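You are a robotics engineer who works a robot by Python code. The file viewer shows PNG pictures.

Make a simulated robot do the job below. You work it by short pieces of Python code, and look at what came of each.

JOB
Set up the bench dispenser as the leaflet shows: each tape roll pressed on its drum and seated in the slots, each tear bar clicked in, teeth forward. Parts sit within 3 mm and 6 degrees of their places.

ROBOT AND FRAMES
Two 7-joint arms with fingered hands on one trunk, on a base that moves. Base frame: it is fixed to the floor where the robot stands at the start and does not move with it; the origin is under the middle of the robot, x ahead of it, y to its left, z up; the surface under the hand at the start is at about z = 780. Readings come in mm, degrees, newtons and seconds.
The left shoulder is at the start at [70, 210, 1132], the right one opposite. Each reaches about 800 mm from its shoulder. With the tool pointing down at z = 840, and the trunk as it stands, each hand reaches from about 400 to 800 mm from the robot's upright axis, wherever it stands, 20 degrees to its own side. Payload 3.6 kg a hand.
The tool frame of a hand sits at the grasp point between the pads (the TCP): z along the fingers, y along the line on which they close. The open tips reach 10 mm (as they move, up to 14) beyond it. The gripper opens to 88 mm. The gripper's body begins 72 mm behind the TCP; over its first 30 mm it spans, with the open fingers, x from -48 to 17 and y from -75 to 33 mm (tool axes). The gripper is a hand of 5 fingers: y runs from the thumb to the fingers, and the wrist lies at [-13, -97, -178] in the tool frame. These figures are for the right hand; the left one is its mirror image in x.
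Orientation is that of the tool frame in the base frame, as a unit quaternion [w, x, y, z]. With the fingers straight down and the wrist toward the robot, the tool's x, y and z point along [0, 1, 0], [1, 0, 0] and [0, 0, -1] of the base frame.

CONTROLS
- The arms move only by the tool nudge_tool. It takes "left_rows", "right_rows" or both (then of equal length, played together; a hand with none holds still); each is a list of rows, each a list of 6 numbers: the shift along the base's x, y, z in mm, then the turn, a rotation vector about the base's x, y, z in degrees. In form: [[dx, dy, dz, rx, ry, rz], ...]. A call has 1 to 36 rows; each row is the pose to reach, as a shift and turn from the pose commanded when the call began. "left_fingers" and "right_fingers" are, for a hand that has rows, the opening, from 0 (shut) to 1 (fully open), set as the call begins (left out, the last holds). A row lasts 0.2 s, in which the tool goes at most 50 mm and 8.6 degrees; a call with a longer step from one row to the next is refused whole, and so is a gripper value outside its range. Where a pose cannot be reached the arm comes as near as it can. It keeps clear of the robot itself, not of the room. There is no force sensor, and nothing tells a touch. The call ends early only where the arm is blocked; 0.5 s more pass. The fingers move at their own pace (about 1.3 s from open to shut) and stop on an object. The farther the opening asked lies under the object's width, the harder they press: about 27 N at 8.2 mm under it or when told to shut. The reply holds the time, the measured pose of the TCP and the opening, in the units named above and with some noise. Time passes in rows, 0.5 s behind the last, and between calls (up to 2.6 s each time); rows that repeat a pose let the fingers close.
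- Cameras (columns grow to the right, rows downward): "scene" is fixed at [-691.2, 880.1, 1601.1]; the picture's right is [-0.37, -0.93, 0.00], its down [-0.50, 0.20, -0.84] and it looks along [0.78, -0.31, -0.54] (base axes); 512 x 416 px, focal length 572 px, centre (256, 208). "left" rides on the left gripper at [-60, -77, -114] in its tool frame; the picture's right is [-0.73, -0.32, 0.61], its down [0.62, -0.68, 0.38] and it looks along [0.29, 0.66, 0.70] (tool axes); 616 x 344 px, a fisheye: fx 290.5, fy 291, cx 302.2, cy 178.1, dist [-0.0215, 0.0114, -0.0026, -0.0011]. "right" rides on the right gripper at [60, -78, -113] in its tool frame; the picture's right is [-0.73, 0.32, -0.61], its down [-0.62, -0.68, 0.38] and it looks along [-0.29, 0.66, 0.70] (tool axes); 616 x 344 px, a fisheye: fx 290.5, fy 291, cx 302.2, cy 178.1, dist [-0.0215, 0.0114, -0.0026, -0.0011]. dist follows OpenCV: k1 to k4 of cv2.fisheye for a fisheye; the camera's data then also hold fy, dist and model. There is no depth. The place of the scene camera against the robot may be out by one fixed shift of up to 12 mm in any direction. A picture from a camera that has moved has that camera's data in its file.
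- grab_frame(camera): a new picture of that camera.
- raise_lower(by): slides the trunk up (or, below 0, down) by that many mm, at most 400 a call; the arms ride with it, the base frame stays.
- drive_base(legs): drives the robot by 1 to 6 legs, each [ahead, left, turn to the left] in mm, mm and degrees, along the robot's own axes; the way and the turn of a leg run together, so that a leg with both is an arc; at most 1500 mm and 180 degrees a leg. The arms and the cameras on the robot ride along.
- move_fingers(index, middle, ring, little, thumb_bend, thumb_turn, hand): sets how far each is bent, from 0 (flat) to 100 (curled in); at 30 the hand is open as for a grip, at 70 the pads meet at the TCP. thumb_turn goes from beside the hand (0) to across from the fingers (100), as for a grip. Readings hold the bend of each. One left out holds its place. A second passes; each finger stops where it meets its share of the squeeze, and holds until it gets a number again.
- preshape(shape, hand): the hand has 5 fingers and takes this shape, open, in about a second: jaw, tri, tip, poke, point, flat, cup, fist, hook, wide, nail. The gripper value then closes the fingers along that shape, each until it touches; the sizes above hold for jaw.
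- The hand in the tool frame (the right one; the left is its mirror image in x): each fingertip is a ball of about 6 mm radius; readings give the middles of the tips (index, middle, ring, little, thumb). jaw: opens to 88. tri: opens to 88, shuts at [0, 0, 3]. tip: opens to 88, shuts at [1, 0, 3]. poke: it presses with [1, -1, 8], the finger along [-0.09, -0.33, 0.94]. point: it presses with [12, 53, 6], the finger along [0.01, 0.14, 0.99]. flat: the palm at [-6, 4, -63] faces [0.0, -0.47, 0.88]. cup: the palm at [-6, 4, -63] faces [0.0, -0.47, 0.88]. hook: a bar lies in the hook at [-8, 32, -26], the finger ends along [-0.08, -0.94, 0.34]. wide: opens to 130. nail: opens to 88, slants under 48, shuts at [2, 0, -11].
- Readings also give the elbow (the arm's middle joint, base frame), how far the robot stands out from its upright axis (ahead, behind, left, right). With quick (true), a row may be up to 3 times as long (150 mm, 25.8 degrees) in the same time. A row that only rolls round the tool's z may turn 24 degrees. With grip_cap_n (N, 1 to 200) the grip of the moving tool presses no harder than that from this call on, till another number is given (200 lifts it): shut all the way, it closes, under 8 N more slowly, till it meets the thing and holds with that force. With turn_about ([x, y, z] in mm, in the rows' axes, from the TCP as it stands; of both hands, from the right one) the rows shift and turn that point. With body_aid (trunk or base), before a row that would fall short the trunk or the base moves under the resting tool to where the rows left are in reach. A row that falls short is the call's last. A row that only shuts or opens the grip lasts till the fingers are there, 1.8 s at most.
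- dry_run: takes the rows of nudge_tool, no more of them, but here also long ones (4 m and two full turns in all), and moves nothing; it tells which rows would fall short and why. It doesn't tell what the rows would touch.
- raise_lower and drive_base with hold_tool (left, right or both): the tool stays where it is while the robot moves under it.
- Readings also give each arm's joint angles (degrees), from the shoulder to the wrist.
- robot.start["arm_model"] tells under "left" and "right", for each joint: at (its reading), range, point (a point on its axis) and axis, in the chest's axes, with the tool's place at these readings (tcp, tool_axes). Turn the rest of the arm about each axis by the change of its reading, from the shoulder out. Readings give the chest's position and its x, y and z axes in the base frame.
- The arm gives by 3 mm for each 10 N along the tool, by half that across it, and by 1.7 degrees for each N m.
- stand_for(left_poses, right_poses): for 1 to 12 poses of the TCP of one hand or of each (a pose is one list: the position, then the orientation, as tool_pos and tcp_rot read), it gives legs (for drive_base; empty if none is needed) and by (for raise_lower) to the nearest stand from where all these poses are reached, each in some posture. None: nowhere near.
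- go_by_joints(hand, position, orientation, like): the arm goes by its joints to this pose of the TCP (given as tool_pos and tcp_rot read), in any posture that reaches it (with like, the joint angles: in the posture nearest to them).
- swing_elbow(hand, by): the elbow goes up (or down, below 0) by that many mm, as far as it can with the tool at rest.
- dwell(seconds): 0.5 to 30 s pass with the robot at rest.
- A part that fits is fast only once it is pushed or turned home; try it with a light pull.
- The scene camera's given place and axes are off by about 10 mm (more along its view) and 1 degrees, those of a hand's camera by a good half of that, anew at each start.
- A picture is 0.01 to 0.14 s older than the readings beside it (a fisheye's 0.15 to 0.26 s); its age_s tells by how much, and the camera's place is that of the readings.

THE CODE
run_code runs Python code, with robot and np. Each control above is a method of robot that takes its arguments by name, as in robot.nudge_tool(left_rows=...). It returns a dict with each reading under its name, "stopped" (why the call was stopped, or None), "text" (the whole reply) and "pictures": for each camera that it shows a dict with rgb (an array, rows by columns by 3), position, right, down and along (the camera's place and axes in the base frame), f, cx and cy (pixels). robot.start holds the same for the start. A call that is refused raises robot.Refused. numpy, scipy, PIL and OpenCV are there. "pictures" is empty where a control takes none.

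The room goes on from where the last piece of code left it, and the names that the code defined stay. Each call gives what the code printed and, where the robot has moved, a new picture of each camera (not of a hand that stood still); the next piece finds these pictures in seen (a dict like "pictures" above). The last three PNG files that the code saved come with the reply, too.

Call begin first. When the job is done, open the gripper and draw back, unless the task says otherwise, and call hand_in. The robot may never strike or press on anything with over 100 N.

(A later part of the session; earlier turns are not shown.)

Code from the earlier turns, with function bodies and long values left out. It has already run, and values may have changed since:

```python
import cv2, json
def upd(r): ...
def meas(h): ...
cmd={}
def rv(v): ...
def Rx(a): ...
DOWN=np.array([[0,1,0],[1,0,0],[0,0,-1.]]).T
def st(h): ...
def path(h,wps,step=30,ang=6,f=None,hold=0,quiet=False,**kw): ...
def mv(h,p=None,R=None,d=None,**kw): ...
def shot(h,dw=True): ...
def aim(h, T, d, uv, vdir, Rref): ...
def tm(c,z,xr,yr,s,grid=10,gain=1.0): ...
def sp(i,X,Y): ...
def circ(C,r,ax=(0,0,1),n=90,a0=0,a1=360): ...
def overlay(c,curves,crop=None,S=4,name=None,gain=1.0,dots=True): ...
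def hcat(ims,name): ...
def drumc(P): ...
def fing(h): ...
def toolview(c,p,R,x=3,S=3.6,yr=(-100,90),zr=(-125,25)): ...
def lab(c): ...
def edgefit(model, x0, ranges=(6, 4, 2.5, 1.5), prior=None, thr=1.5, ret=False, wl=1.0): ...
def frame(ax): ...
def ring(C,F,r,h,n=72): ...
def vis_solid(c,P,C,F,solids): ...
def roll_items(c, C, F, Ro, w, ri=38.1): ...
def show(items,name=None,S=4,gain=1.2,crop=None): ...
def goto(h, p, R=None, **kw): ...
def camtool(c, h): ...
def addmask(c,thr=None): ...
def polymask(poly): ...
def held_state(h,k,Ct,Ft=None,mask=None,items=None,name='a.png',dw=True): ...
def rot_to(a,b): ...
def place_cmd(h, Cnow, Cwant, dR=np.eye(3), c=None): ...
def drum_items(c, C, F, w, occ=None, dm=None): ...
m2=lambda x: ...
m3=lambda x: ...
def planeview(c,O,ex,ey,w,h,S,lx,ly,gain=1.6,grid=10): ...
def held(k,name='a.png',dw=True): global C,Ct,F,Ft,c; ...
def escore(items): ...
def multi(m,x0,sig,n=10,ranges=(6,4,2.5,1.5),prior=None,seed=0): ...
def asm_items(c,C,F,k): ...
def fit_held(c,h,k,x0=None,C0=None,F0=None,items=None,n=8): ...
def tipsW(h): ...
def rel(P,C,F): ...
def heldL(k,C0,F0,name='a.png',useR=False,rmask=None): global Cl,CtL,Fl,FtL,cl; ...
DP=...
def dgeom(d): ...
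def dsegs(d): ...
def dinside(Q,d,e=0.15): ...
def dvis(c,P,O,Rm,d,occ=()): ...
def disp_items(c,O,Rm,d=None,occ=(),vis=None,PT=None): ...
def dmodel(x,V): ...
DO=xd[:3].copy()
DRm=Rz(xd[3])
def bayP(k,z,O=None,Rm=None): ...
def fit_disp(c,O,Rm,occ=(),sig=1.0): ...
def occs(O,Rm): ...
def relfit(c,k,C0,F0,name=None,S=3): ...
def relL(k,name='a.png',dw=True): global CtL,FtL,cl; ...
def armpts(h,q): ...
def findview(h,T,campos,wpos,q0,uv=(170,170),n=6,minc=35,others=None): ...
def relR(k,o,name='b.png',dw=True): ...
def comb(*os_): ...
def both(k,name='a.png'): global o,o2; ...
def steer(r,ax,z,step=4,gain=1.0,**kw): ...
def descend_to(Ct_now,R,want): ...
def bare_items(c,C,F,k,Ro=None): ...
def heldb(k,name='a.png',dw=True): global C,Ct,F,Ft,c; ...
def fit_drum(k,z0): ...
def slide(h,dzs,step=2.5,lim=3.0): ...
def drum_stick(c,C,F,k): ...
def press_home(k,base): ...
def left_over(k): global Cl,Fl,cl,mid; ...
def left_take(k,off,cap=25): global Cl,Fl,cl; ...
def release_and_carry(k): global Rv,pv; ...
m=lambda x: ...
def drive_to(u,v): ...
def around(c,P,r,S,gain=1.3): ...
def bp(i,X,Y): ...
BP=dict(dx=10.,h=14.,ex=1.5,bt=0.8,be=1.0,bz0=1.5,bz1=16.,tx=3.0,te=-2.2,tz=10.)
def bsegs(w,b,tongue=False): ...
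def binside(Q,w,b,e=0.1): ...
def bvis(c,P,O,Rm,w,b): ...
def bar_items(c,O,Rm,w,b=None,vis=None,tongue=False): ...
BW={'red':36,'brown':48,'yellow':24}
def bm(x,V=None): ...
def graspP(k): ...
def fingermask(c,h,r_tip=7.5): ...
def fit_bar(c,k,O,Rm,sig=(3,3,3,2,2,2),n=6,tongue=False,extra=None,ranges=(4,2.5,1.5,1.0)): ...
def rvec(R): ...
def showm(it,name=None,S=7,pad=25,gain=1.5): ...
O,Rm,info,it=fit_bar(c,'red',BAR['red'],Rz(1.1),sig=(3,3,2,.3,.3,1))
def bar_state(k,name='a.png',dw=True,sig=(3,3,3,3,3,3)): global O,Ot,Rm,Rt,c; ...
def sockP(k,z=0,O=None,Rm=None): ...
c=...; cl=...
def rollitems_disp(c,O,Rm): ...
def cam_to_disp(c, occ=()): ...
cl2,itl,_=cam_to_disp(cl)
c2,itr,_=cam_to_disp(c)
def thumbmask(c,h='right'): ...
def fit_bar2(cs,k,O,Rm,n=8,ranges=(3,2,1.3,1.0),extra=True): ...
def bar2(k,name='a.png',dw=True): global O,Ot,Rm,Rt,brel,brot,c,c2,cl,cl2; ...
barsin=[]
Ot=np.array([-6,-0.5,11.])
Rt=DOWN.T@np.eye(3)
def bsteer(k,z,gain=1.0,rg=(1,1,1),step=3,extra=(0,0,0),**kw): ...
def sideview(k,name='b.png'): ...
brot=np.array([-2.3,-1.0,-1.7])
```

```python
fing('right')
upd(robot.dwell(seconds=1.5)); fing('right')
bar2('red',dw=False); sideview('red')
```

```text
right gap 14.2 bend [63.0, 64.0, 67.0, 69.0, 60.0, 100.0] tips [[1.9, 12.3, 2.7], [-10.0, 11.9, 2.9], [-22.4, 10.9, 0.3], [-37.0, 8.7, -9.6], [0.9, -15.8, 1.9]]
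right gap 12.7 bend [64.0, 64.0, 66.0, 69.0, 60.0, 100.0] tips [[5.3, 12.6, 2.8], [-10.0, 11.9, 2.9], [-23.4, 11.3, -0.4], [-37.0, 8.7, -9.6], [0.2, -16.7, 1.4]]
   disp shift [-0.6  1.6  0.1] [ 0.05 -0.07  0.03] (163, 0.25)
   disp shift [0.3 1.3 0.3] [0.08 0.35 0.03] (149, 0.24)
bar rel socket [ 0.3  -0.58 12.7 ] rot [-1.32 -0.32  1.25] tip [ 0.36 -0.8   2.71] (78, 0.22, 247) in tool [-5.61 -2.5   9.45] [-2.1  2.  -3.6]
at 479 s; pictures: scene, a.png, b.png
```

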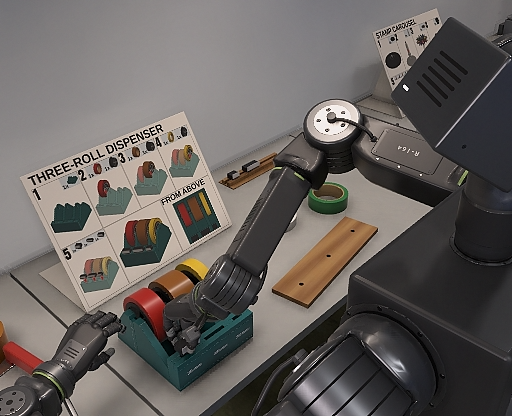

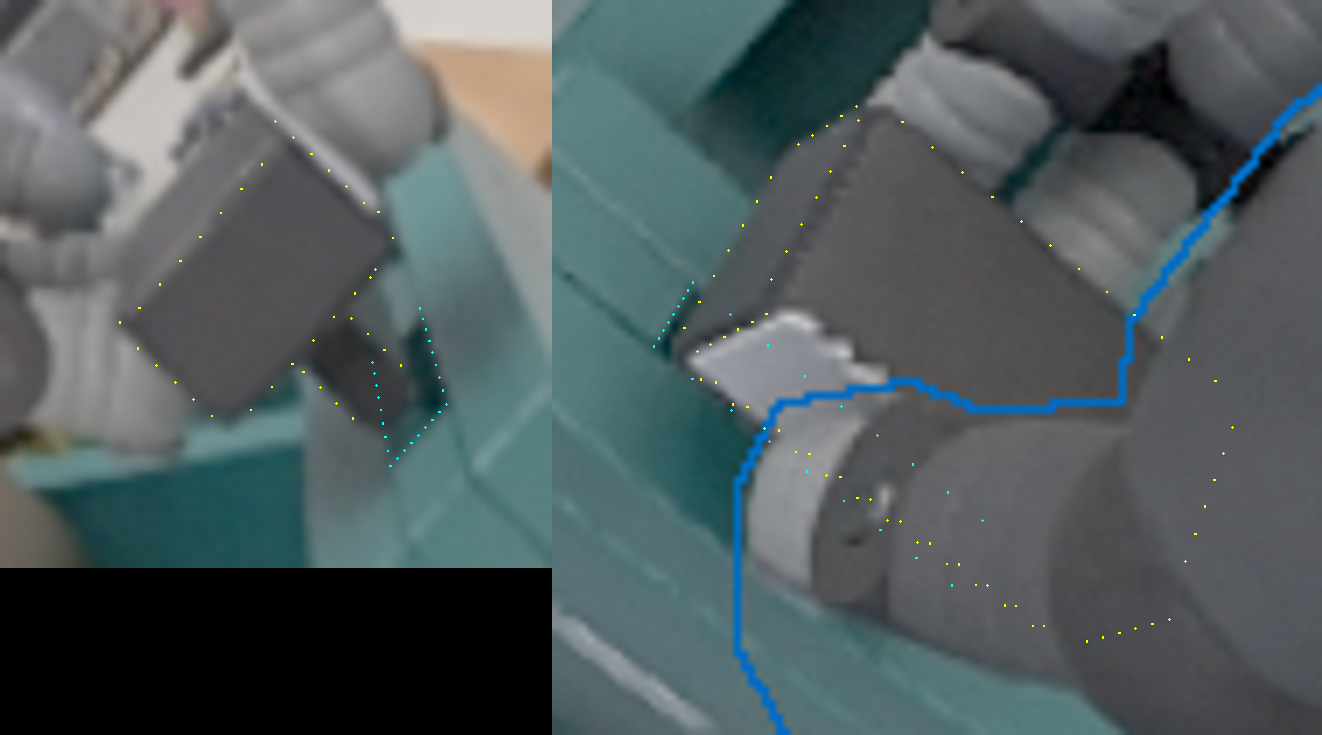

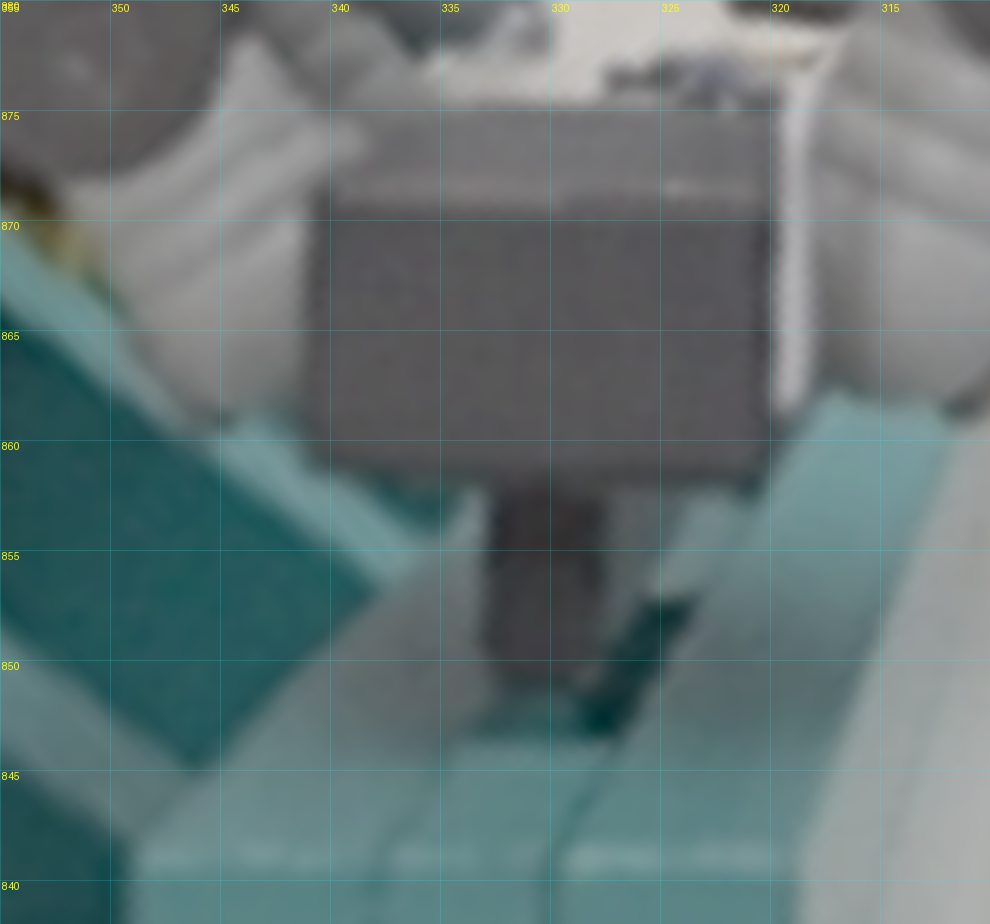

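```python
path('right',[(cmd['right'][0]+[-0.15,0.5,-1],None),(cmd['right'][0]+[-0.15,0.5,-6.5],None)],step=1.5); fing('right')
bar2('red',dw=False); sideview('red')
```

```text
right pos [331.7 676.7 864.8] err [0.6 1.9 2.8] rot err [-0.2 -0.2 -0. ] gap 12.8 q [98, -2, -118, 101, -129, 70, -66] elbow [ 243.  395. 1183.]
right gap 12.8 bend [64.0, 65.0, 66.0, 69.0, 60.0, 100.0] tips [[5.1, 12.8, 4.5], [-10.0, 11.9, 2.9], [-23.4, 11.3, -0.4], [-37.0, 8.7, -9.6], [0.2, -16.7, 1.4]]
   disp shift [-2.2  1.9 -1.1] [ 0.93  0.33 -1.07] (137, 0.24)
   disp shift [-0.7  0.8 -0.9] [0.08 0.46 0.04] (148, 0.25)
bar rel socket [ 0.18 -0.63  9.38] rot [-5.44 -0.14  1.05] tip [ 0.21 -1.58 -0.58] (76, 0.18, 236) in tool [-6.   -2.62  8.87] [-6.1  2.4 -3.7]
at 480 s; pictures: scene, right, a.png, b.png
```

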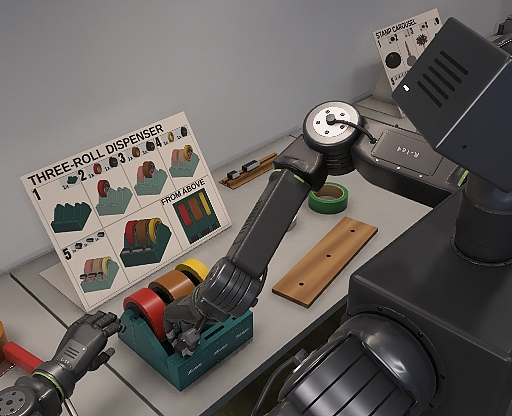

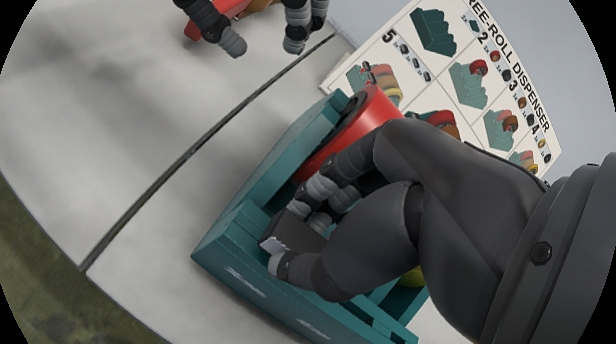

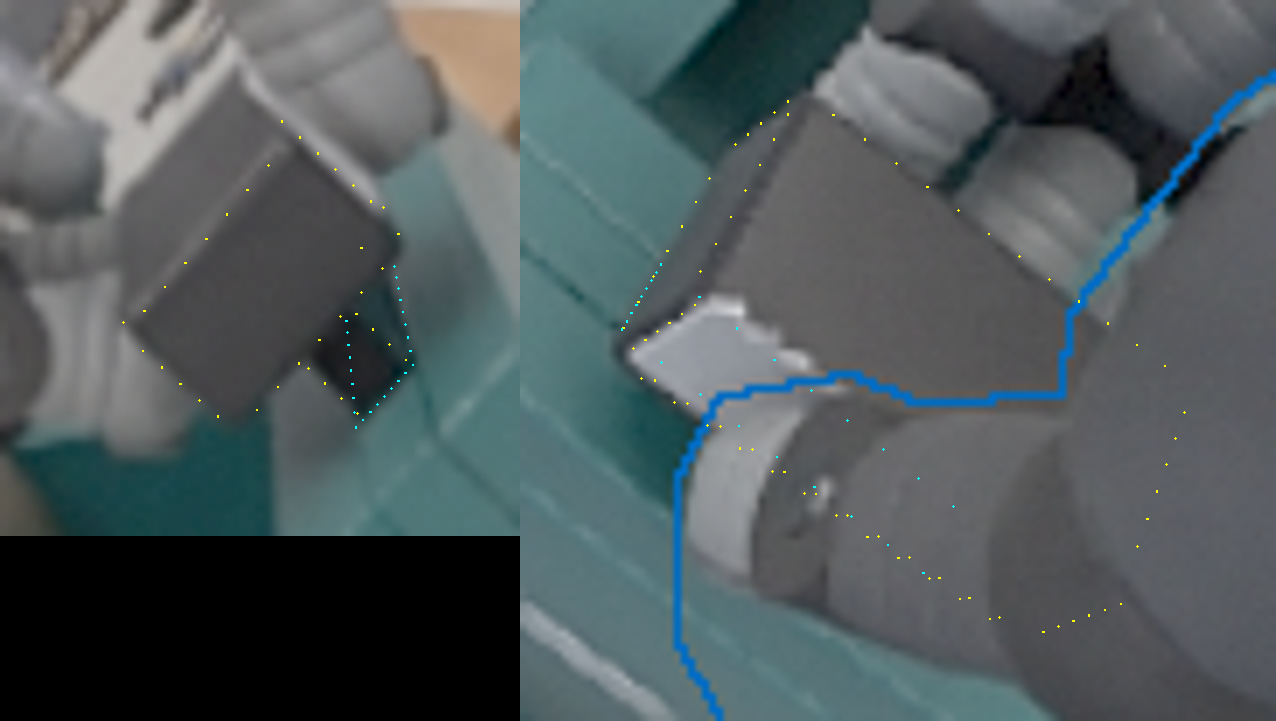

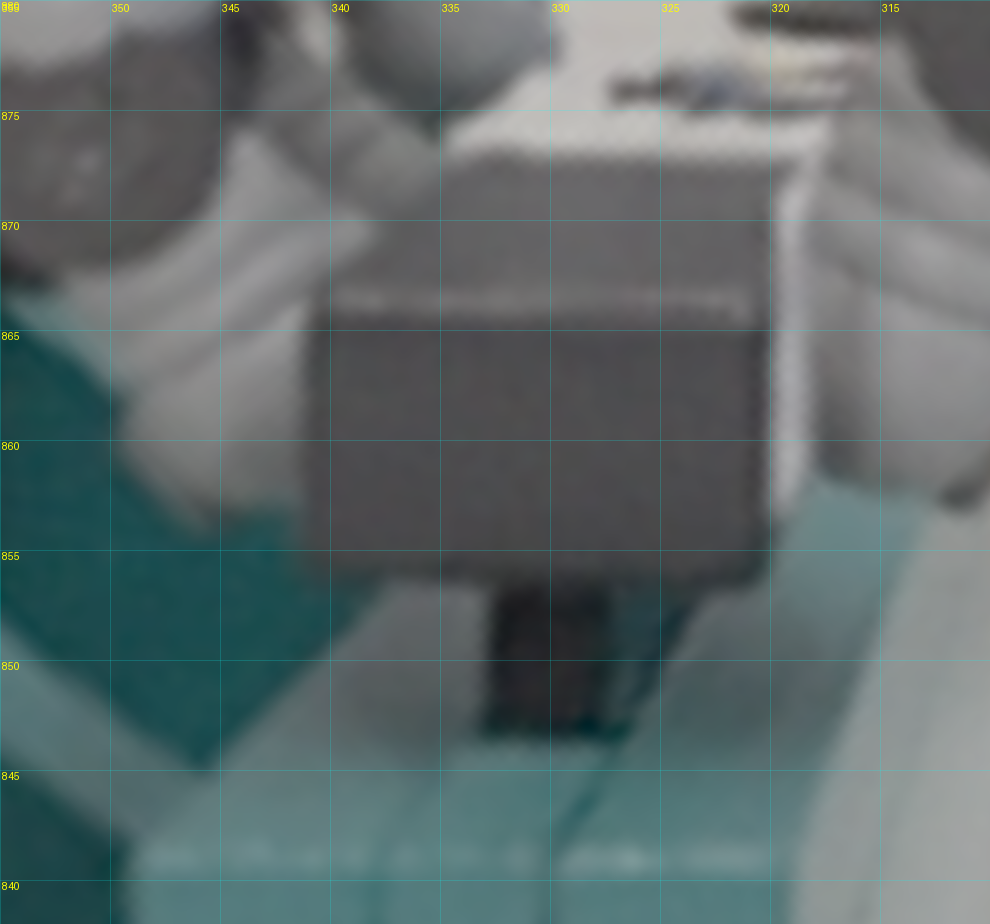

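```python
def rot_about(h,P,dR,d=(0,0,0)):
    p,R=meas(h); return cmd[h][0]+(P-dR@(P-p)-p)+np.asarray(d,float), dR@cmd[h][1]
p1,R1_=rot_about('right',sockP('red',0),Rx(4.0),(0,1.2,2.5))
path('right',[(cmd['right'][0]+[0,0,2.5],None),(p1,R1_)],step=1.5,ang=1.5)
bar2('red',None)
mv('right',d=(0,0,-5),step=1.3); fing('right')
bar2('red',dw=False); sideview('red')
```

```text
right pos [330.6 674.8 866. ] err [-0.5  0.   1.1] rot err [-0.2 -0.   0.1] gap 13.3 q [98, 1, -118, 103, -132, 68, -64] elbow [ 241.  382. 1176.]
   disp shift [-1.8  1.7 -1.1] [ 0.91  0.29 -0.82] (135, 0.28)
   disp shift [-0.4  1.5 -1.2] [0.12 0.4  0.08] (140, 0.25)
bar rel socket [ 0.36 -0.12  9.32] rot [ 1.75 -0.86  1.93] tip [ 0.5   0.19 -0.67] (75, 0.24, 255) in tool [-5.99 -2.27  9.51] [-3.1  1.5 -2.9]
right pos [330.6 675.4 864.7] err [-0.6  0.7  4.8] rot err [ 0.1 -0.1 -0.1] gap 13.5 q [97, 1, -118, 103, -133, 68, -63] elbow [ 241.  382. 1177.]
right gap 13.5 bend [64.0, 64.0, 65.0, 69.0, 60.0, 100.0] tips [[5.7, 11.8, 2.9], [-10.0, 11.9, 2.9], [-23.7, 11.6, 0.0], [-37.0, 8.7, -9.6], [0.2, -16.7, 1.4]]
   disp shift [-2.3  1.6 -0.3] [ 1.08  0.4  -1.06] (138, 0.25)
   disp shift [-0.1  1.3 -0.1] [0.08 0.16 0.08] (138, 0.24)
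bar rel socket [ 0.24 -0.4   8.74] rot [ 6.34 -0.21  2.5 ] tip [ 0.25  0.7  -1.2 ] (79, 0.29, 269) in tool [-5.41 -2.24  8.92] [ 1.4  1.9 -2.4]
at 483 s; pictures: scene, right, a.png, b.png
```

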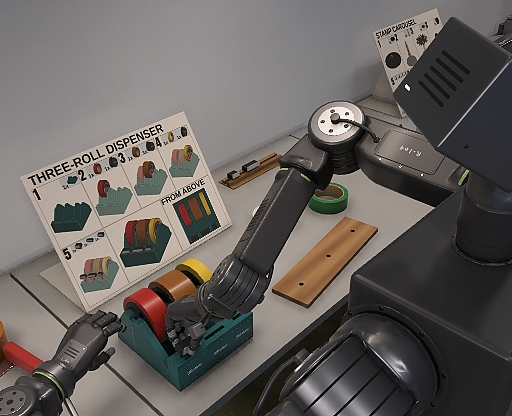

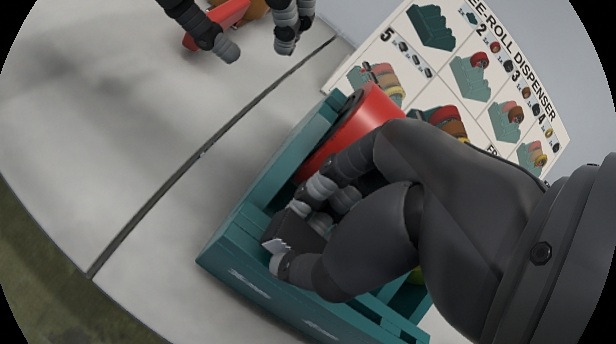

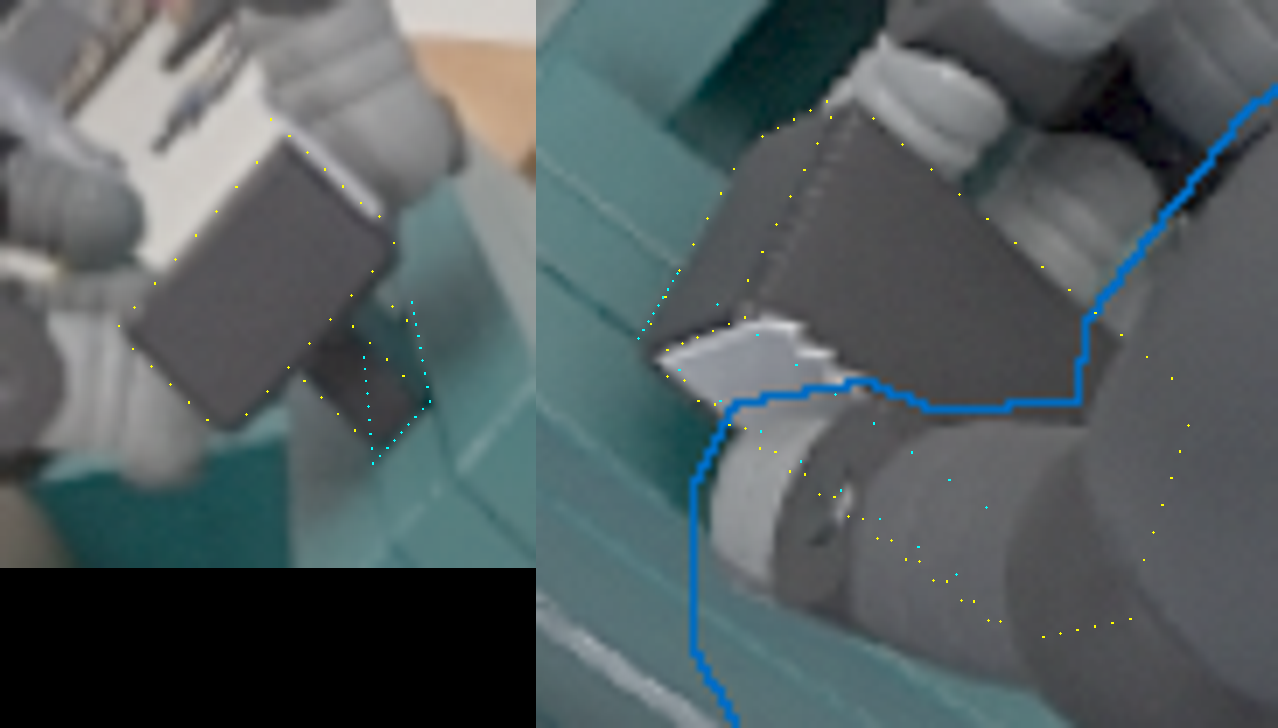

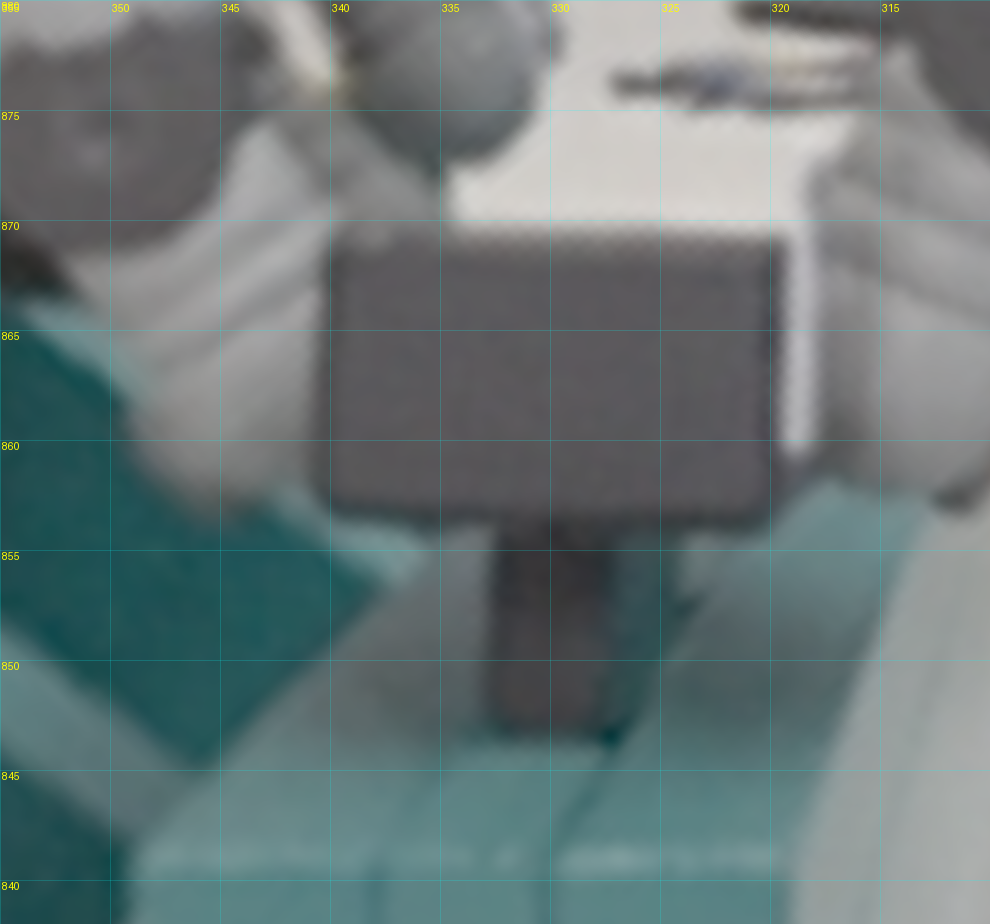

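```python
p1,R1_=rot_about('right',sockP('red',0),Rx(-2.5),(0,-1.3,2.0))
path('right',[(cmd['right'][0]+[0,0,2.5],None),(p1,R1_)],step=0.8,ang=1.0,hold=1)
bar2('red',None)
mv('right',d=(0,0,-2.5),step=1.3); fing('right')
bar2('red',dw=False); sideview('red')
```

```text
right pos [330.5 675.6 865.2] err [-0.6  1.4  3.5] rot err [ 0.5  0.1 -0.1] gap 13.5 q [98, 0, -118, 102, -130, 69, -65] elbow [ 240.  388. 1179.]
   disp shift [-2.   1.5 -0.5] [ 0.97  0.35 -0.99] (137, 0.24)
   disp shift [-0.9  1.  -0.3] [0.13 0.34 0.01] (142, 0.25)
bar rel socket [ 0.5  -0.56  8.17] rot [8.66 0.63 1.94] tip [ 0.36  0.94 -1.71] (78, 0.19, 262) in tool [-4.95 -2.08  9.53] [ 5.9  2.5 -3. ]
right pos [330.5 675.1 864.5] err [-0.6  0.9  5.3] rot err [ 0.4 -0.1 -0.2] gap 13.5 q [98, 0, -118, 102, -131, 69, -65] elbow [ 240.  388. 1179.]
right gap 13.5 bend [64.0, 64.0, 65.0, 69.0, 60.0, 100.0] tips [[5.2, 12.4, 2.7], [-10.0, 11.9, 2.9], [-23.7, 11.6, 0.0], [-37.0, 8.7, -9.6], [0.2, -16.7, 1.4]]
   disp shift [-2.4  1.4 -0.7] [ 1.15  0.41 -1.11] (137, 0.23)
   disp shift [ 0.1  1.  -0.5] [0.06 0.28 0.04] (144, 0.25)
bar rel socket [ 0.47 -0.64  7.79] rot [9.35 0.9  1.88] tip [ 0.29  0.98 -2.08] (74, 0.23, 268) in tool [-5.13 -1.86  9.83] [ 6.6  2.6 -3. ]
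at 486 s; pictures: scene, a.png, b.png
```

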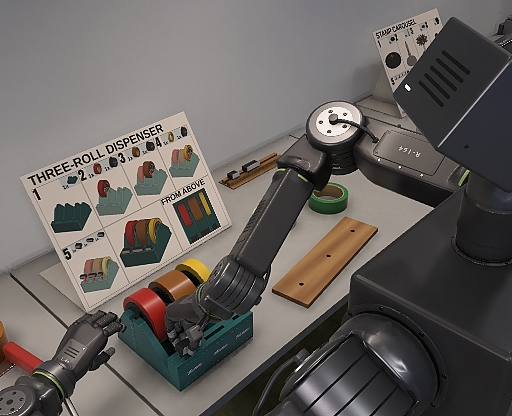

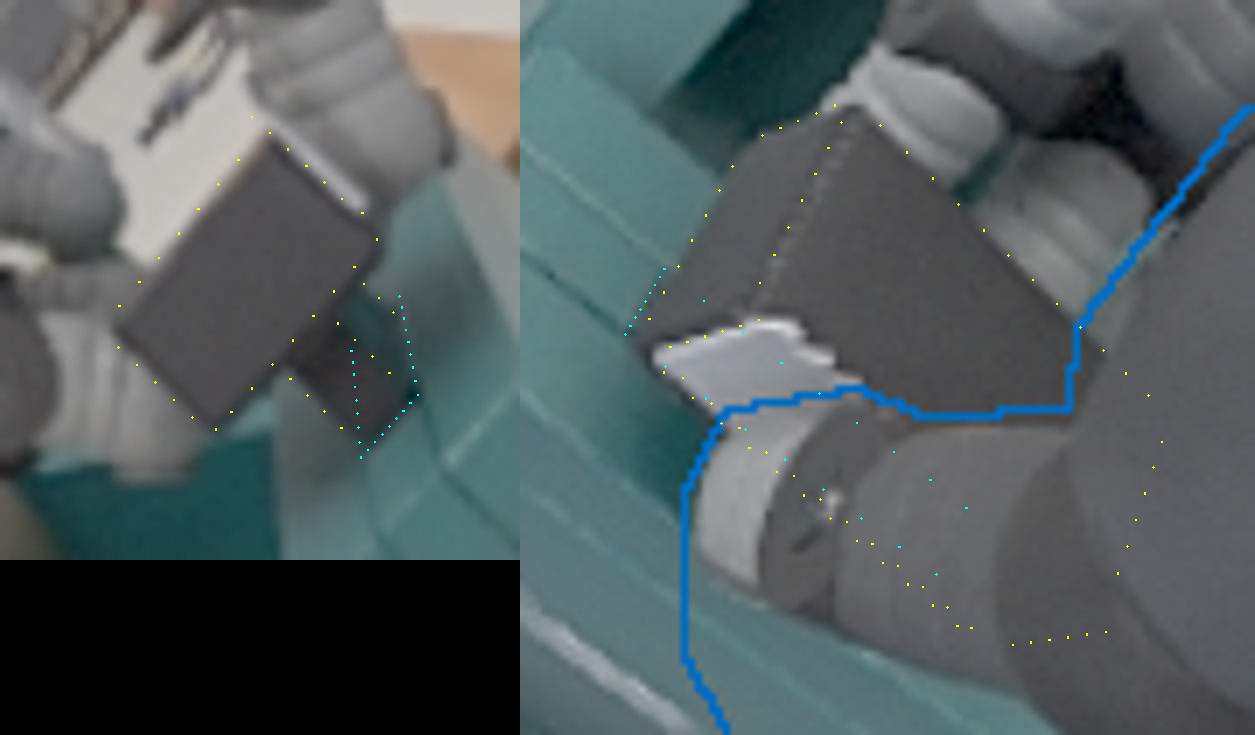

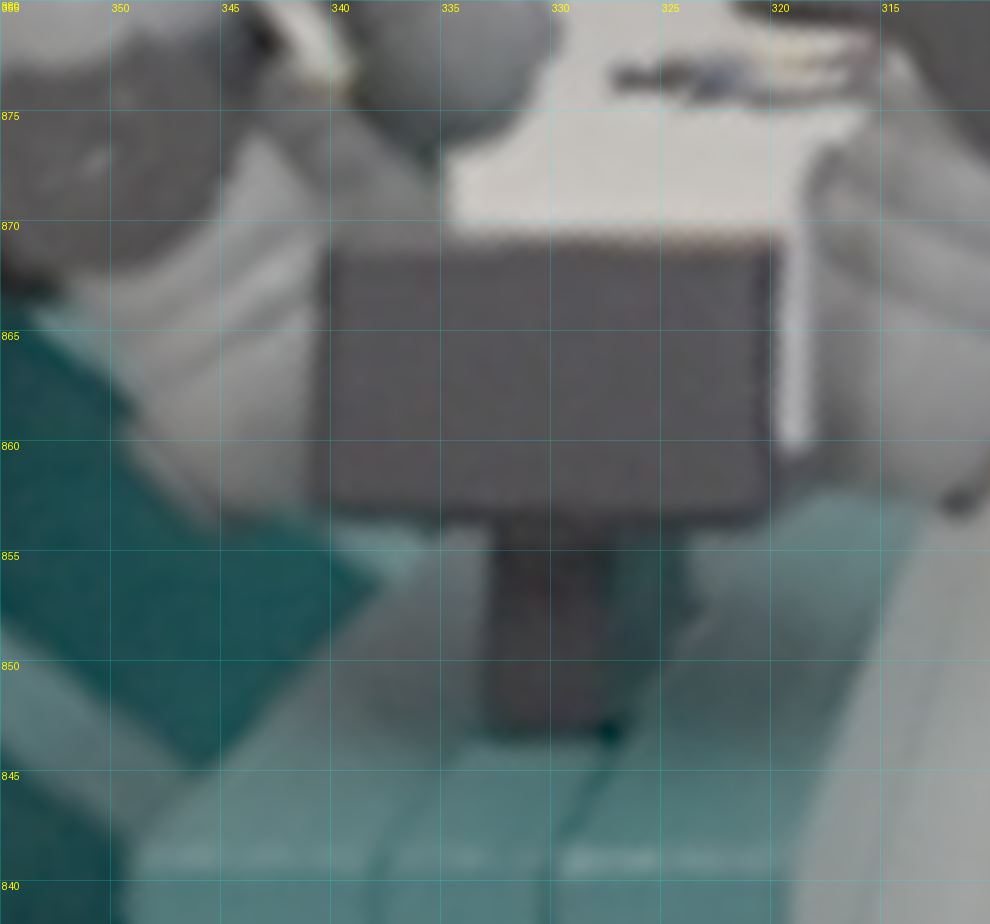

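```python
def fit_disp(c,O,Rm,occ=(),sig=1.0):
    PT=dsegs(DP); x=np.zeros(6); r0=rvec(Rm@DRm.T)
    for rg in((5,3,2),(1.5,1.2)):
        V=disp_items(c,O+x[:3],rv(x[3:])@Rm,occ=occ,PT=PT)[0][3]
        m=lambda x: disp_items(c,O+x[:3],rv(x[3:])@Rm,vis=V,PT=PT)
        x,info=edgefit(m,x,ranges=rg,thr=1.0,prior=lambda x:np.r_[x[:3]/5,(x[3:]+r0)/0.12])
    return O+x[:3],rv(x[3:])@Rm,info,m(x)
def corners(k):
    Lt=BW[k]/2-2; return [DRm.T@(O+Rm@np.array([0,sg*Lt,-10.3])-sockP(k)) for sg in(1,-1)]
p1,R1_=rot_about('right',sockP('red',0)+[0,16,0],Rx(-3.5),(0,0,5.3))
path('right',[(cmd['right'][0]+[0,0,4],None),(p1,R1_)],step=1.5,ang=1.2,hold=1)
bar2('red'); sideview('red'); print(corners('red'))
```

```text
right pos [330.3 677.2 867. ] err [-0.9  1.9  2. ] rot err [ 0.   0.1 -0.2] gap 13.6 q [96, -1, -116, 100, -129, 73, -70] elbow [ 244.  393. 1169.]
   disp shift [-1.8  1.3 -0.5] [ 0.96  0.28 -0.86] (134, 0.22)
   disp shift [ 0.3 -0.5  0.5] [ 0.    0.15 -0.09] (148, 0.22)
bar rel socket [-0.04  0.09 10.09] rot [-0.25  0.35  0.55] tip [-0.1   0.05  0.09] (76, 0.23, 250) in tool [-5.21 -2.16  9.79] [ 0.8  2.3 -4.3]
[array([-0.25, 16.04, -0.28]), array([  0.05, -15.96,  -0.14])]
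at 488 s; pictures: scene, right, a.png, b.png
```

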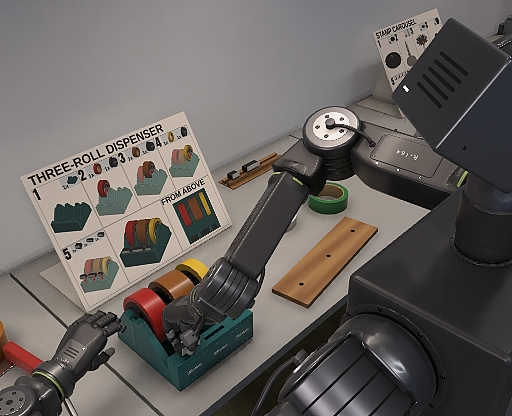

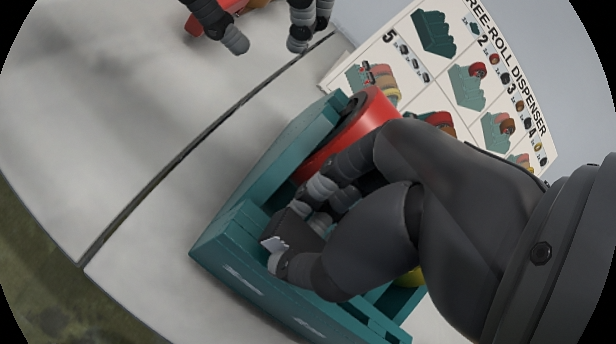

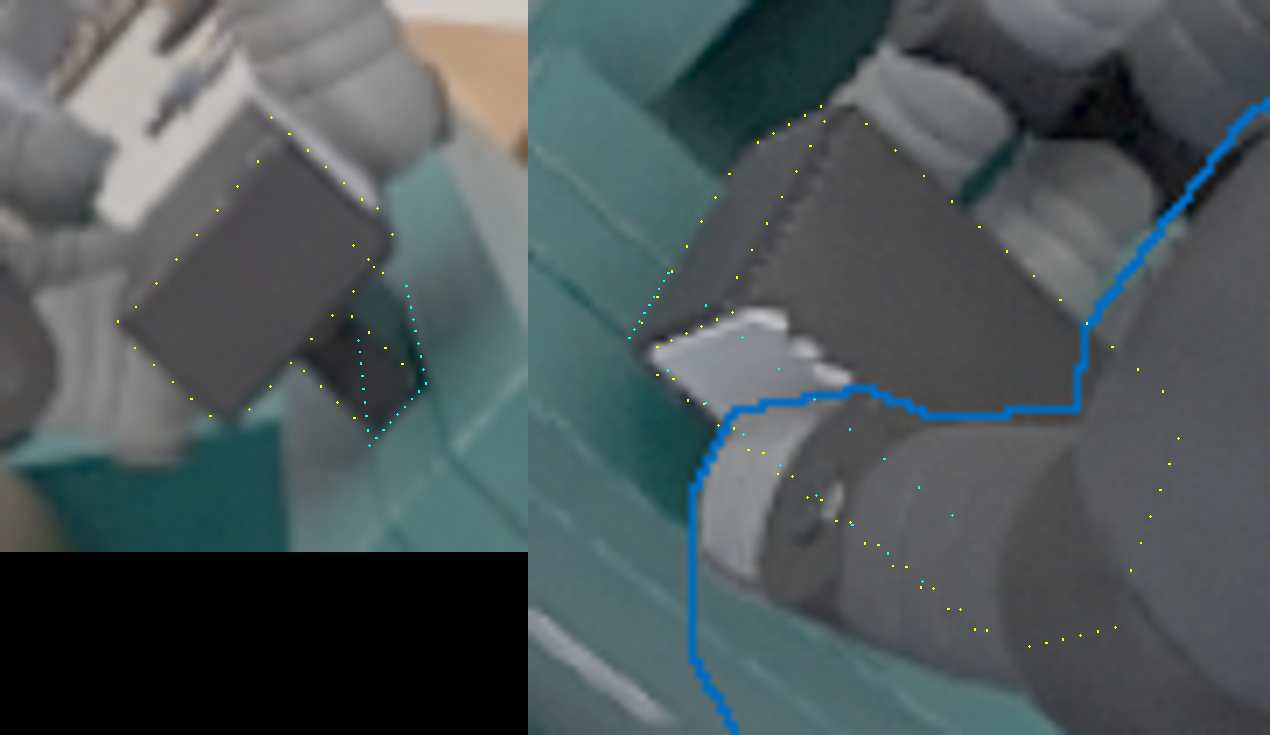

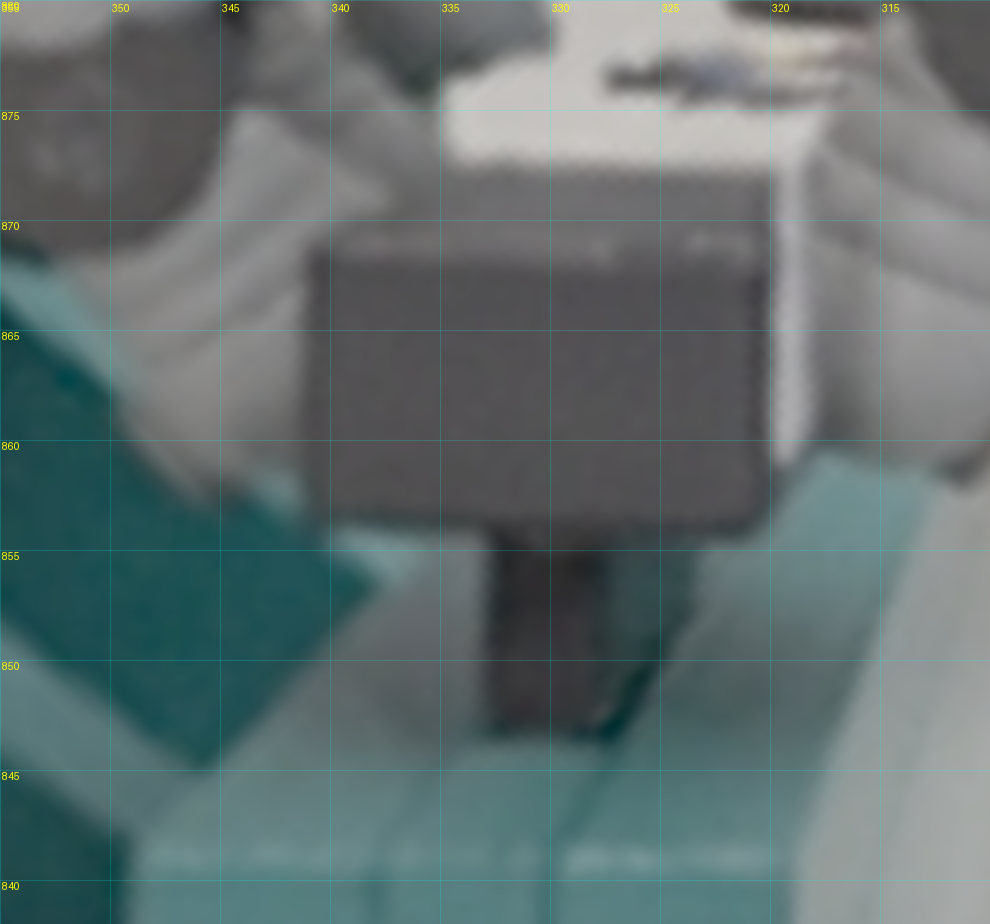

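```python
k='red'
bar2(k); sideview(k); print(corners(k)); st('right'); fing('right')
```

```text
disp shift [-0.5  1.3  0.5] [0.23 0.01 0.01] (130, 0.23)
   disp shift [ 0.4 -0.5  0.5] [-0.01  0.03 -0.08] (145, 0.22)
bar rel socket [ 0.08  0.06 10.26] rot [-0.12 -0.04  0.95] tip [0.09 0.03 0.26] (75, 0.23, 250) in tool [-5.39 -2.05  9.85] [ 0.9  1.8 -3.8]
[array([-0.17, 16.03, -0.08]), array([  0.36, -15.96,  -0.01])]
right pos [330.4 677.2 866.9] err [-0.8  1.9  1.9] rot err [ 0.   0.1 -0.2] gap 13.6 q [96, -1, -116, 100, -129, 73, -70] elbow [ 244.  393. 1169.]
right gap 13.6 bend [64.0, 65.0, 65.0, 69.0, 60.0, 100.0] tips [[4.7, 13.1, 4.7], [-10.0, 11.9, 2.9], [-23.7, 11.6, 0.0], [-37.0, 8.7, -9.6], [0.0, -16.6, 1.9]]
at 489 s; pictures: scene, a.png, b.png
```

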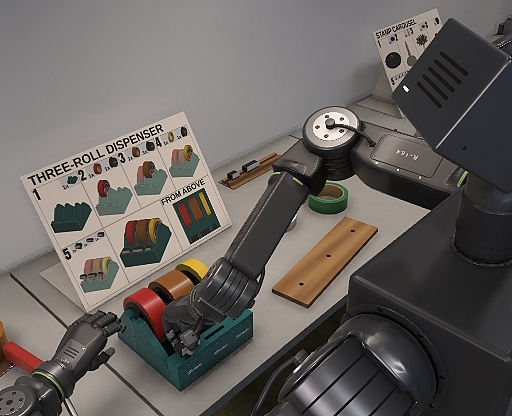

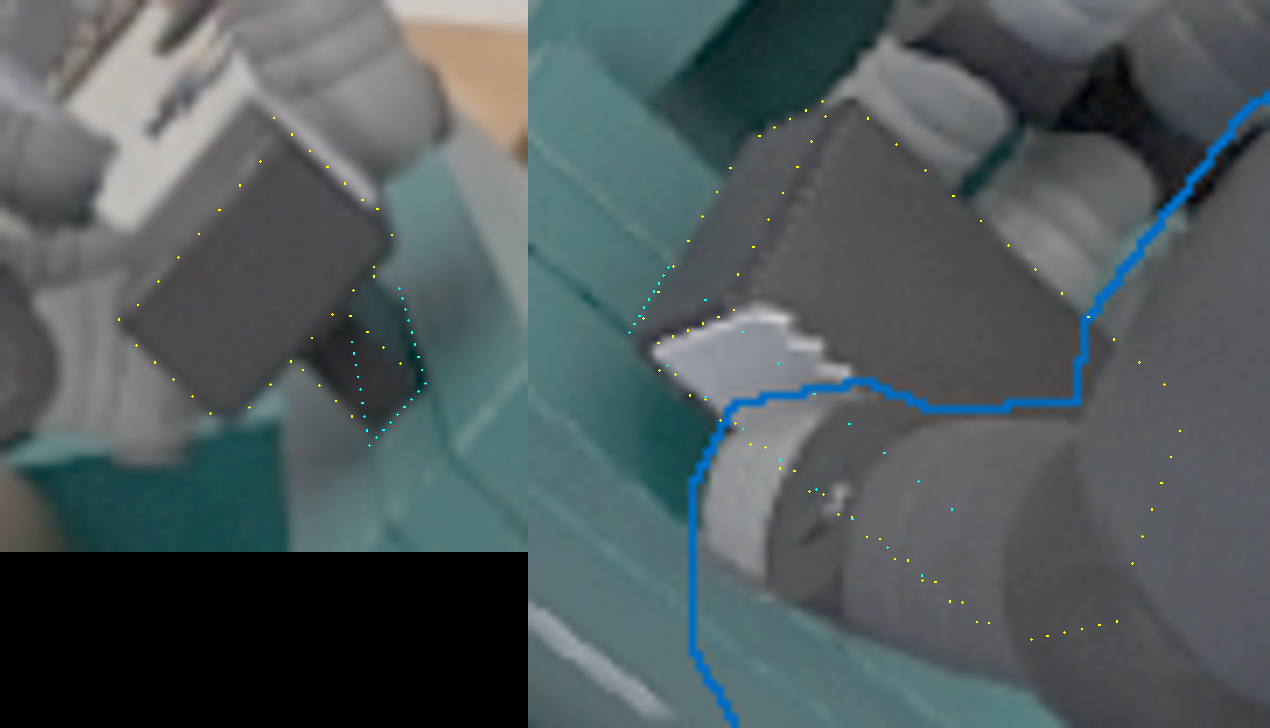

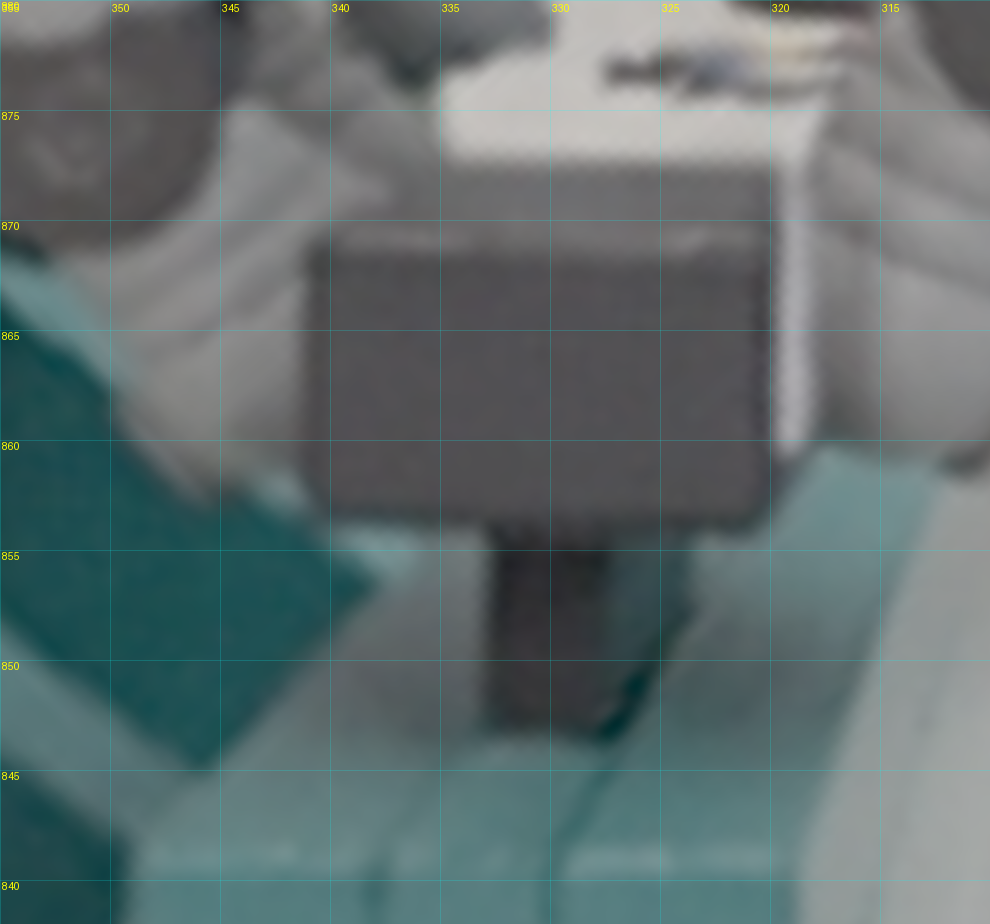

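```python
path('right',[(cmd['right'][0]+[0,-0.3,0],None),(cmd['right'][0]+[0,-0.3,-3],None,1.0)])
bar2(k); sideview(k); print(corners(k)); st('right')
```

```text
right pos [330.4 675.3 862.3] err [-0.7  0.3  0.3] rot err [ 0.   0.1 -0.2] gap 13.5 q [96, -1, -116, 100, -129, 73, -69] elbow [ 241.  395. 1170.]
   disp shift [0.1 1.6 0.6] [0.02 0.01 0.16] (121, 0.25)
   disp shift [-1.2  2.  -0.3] [0.01 0.05 0.03] (145, 0.22)
bar rel socket [ 0.22 -0.72  6.5 ] rot [-1.33  0.42  1.3 ] tip [ 0.15 -0.95 -3.49] (71, 0.22, 233) in tool [-5.74 -1.9  10.11] [-0.3  2.3 -3.5]
[array([-0.22, 15.04, -4.16]), array([  0.51, -16.95,  -3.42])]
right pos [330.2 675.5 862.1] err [-0.9  0.4  0.1] rot err [ 0.   0.1 -0.2] gap 13.5 q [96, -1, -116, 100, -129, 73, -69] elbow [ 241.  395. 1170.]
at 490 s; pictures: scene, right, a.png, b.png
```

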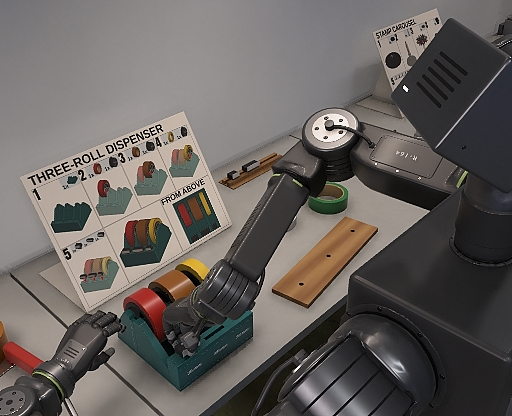

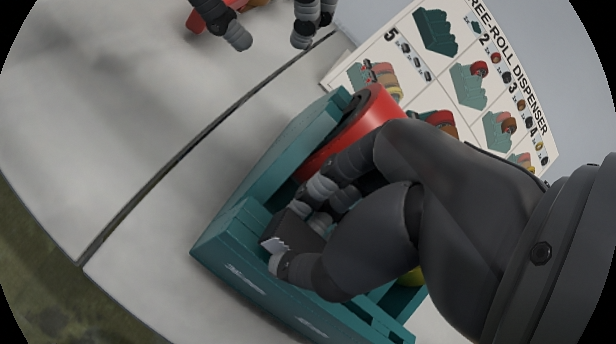

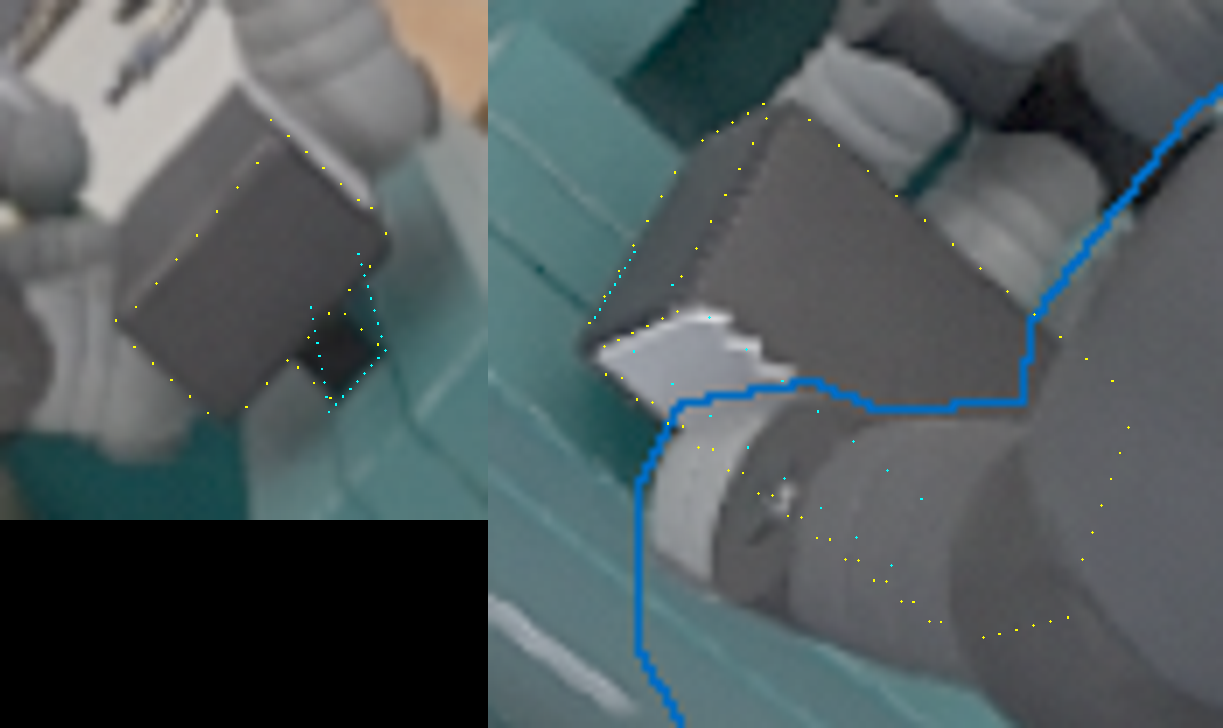

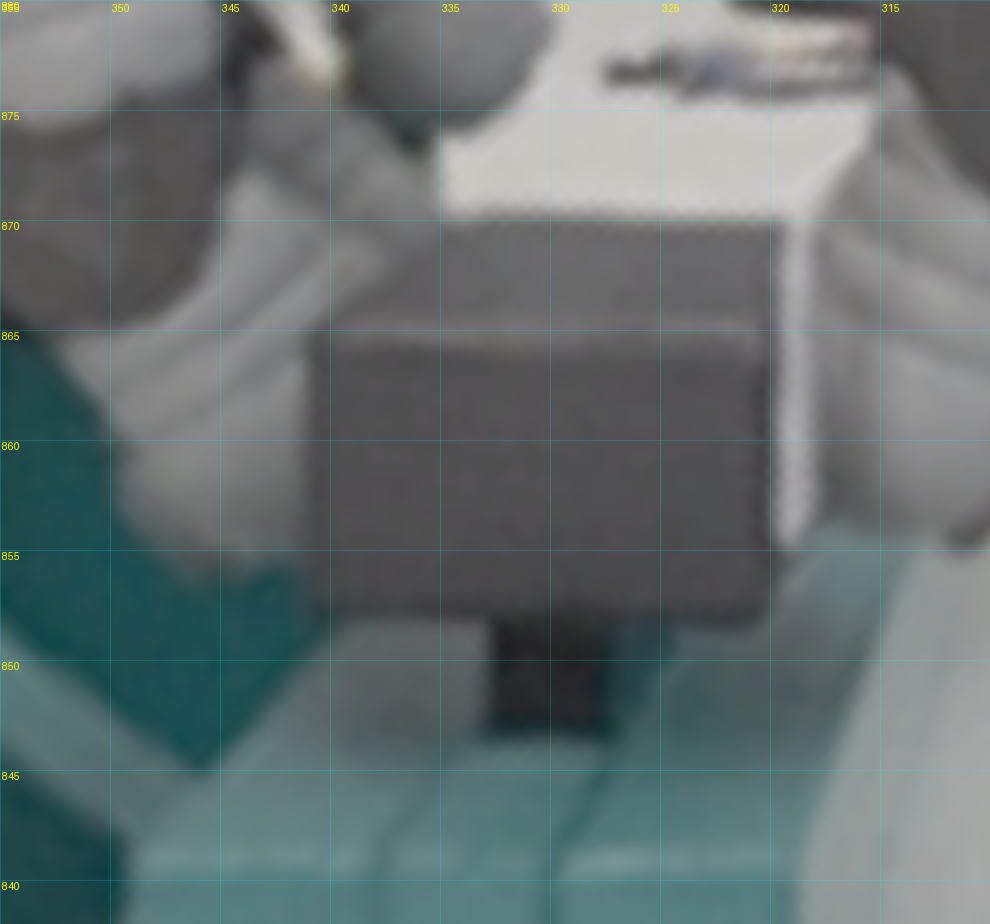

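```python
for dz in (-2,-2,-2):
    mv('right',d=(0,0,dz),step=1.0)
bar2(k); sideview(k); print(corners(k)); st('right'); fing('right')
```

```text
right pos [331.7 675.7 862. ] err [0.5 0.7 2. ] rot err [-0.  -0.1 -0.2] gap 13.5 q [96, -1, -116, 100, -129, 73, -69] elbow [ 241.  396. 1170.]
right pos [330.9 675.5 859.2] err [-0.2  0.5  1.2] rot err [ 0.   0.1 -0.2] gap 13.5 q [96, -2, -116, 100, -130, 73, -69] elbow [ 240.  398. 1166.]
right pos [332.  676.  857.2] err [0.9 1.  1.2] rot err [ 0.   0.1 -0.2] gap 13.5 q [95, -2, -116, 100, -130, 73, -69] elbow [ 243.  398. 1165.]
   disp shift [-0.1  1.9  0.7] [0.01 0.01 0.02] (111, 0.24)
   disp shift [-0.8  1.5 -1.1] [ 0.01  0.28 -0.01] (141, 0.2)
bar rel socket [ 0.85 -0.52  0.98] rot [-1.51 -1.53  1.15] tip [ 1.12 -0.78 -9.01] (63, 0.12, 220) in tool [-5.76 -1.82 10.  ] [-0.5  0.5 -3.7]
[array([ 0.81, 15.2 , -9.74]), array([  1.44, -16.78,  -8.88])]
right pos [331.9 676.  857.1] err [0.8 1.  1.1] rot err [ 0.   0.1 -0.2] gap 13.5 q [95, -2, -116, 100, -130, 73, -69] elbow [ 243.  398. 1165.]
right gap 13.5 bend [63.0, 65.0, 65.0, 69.0, 60.0, 100.0] tips [[4.7, 13.1, 4.7], [-10.0, 11.9, 2.9], [-23.7, 11.6, 0.0], [-37.0, 8.7, -9.6], [0.0, -16.6, 1.9]]
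at 493 s; pictures: scene, right, a.png, b.png
```

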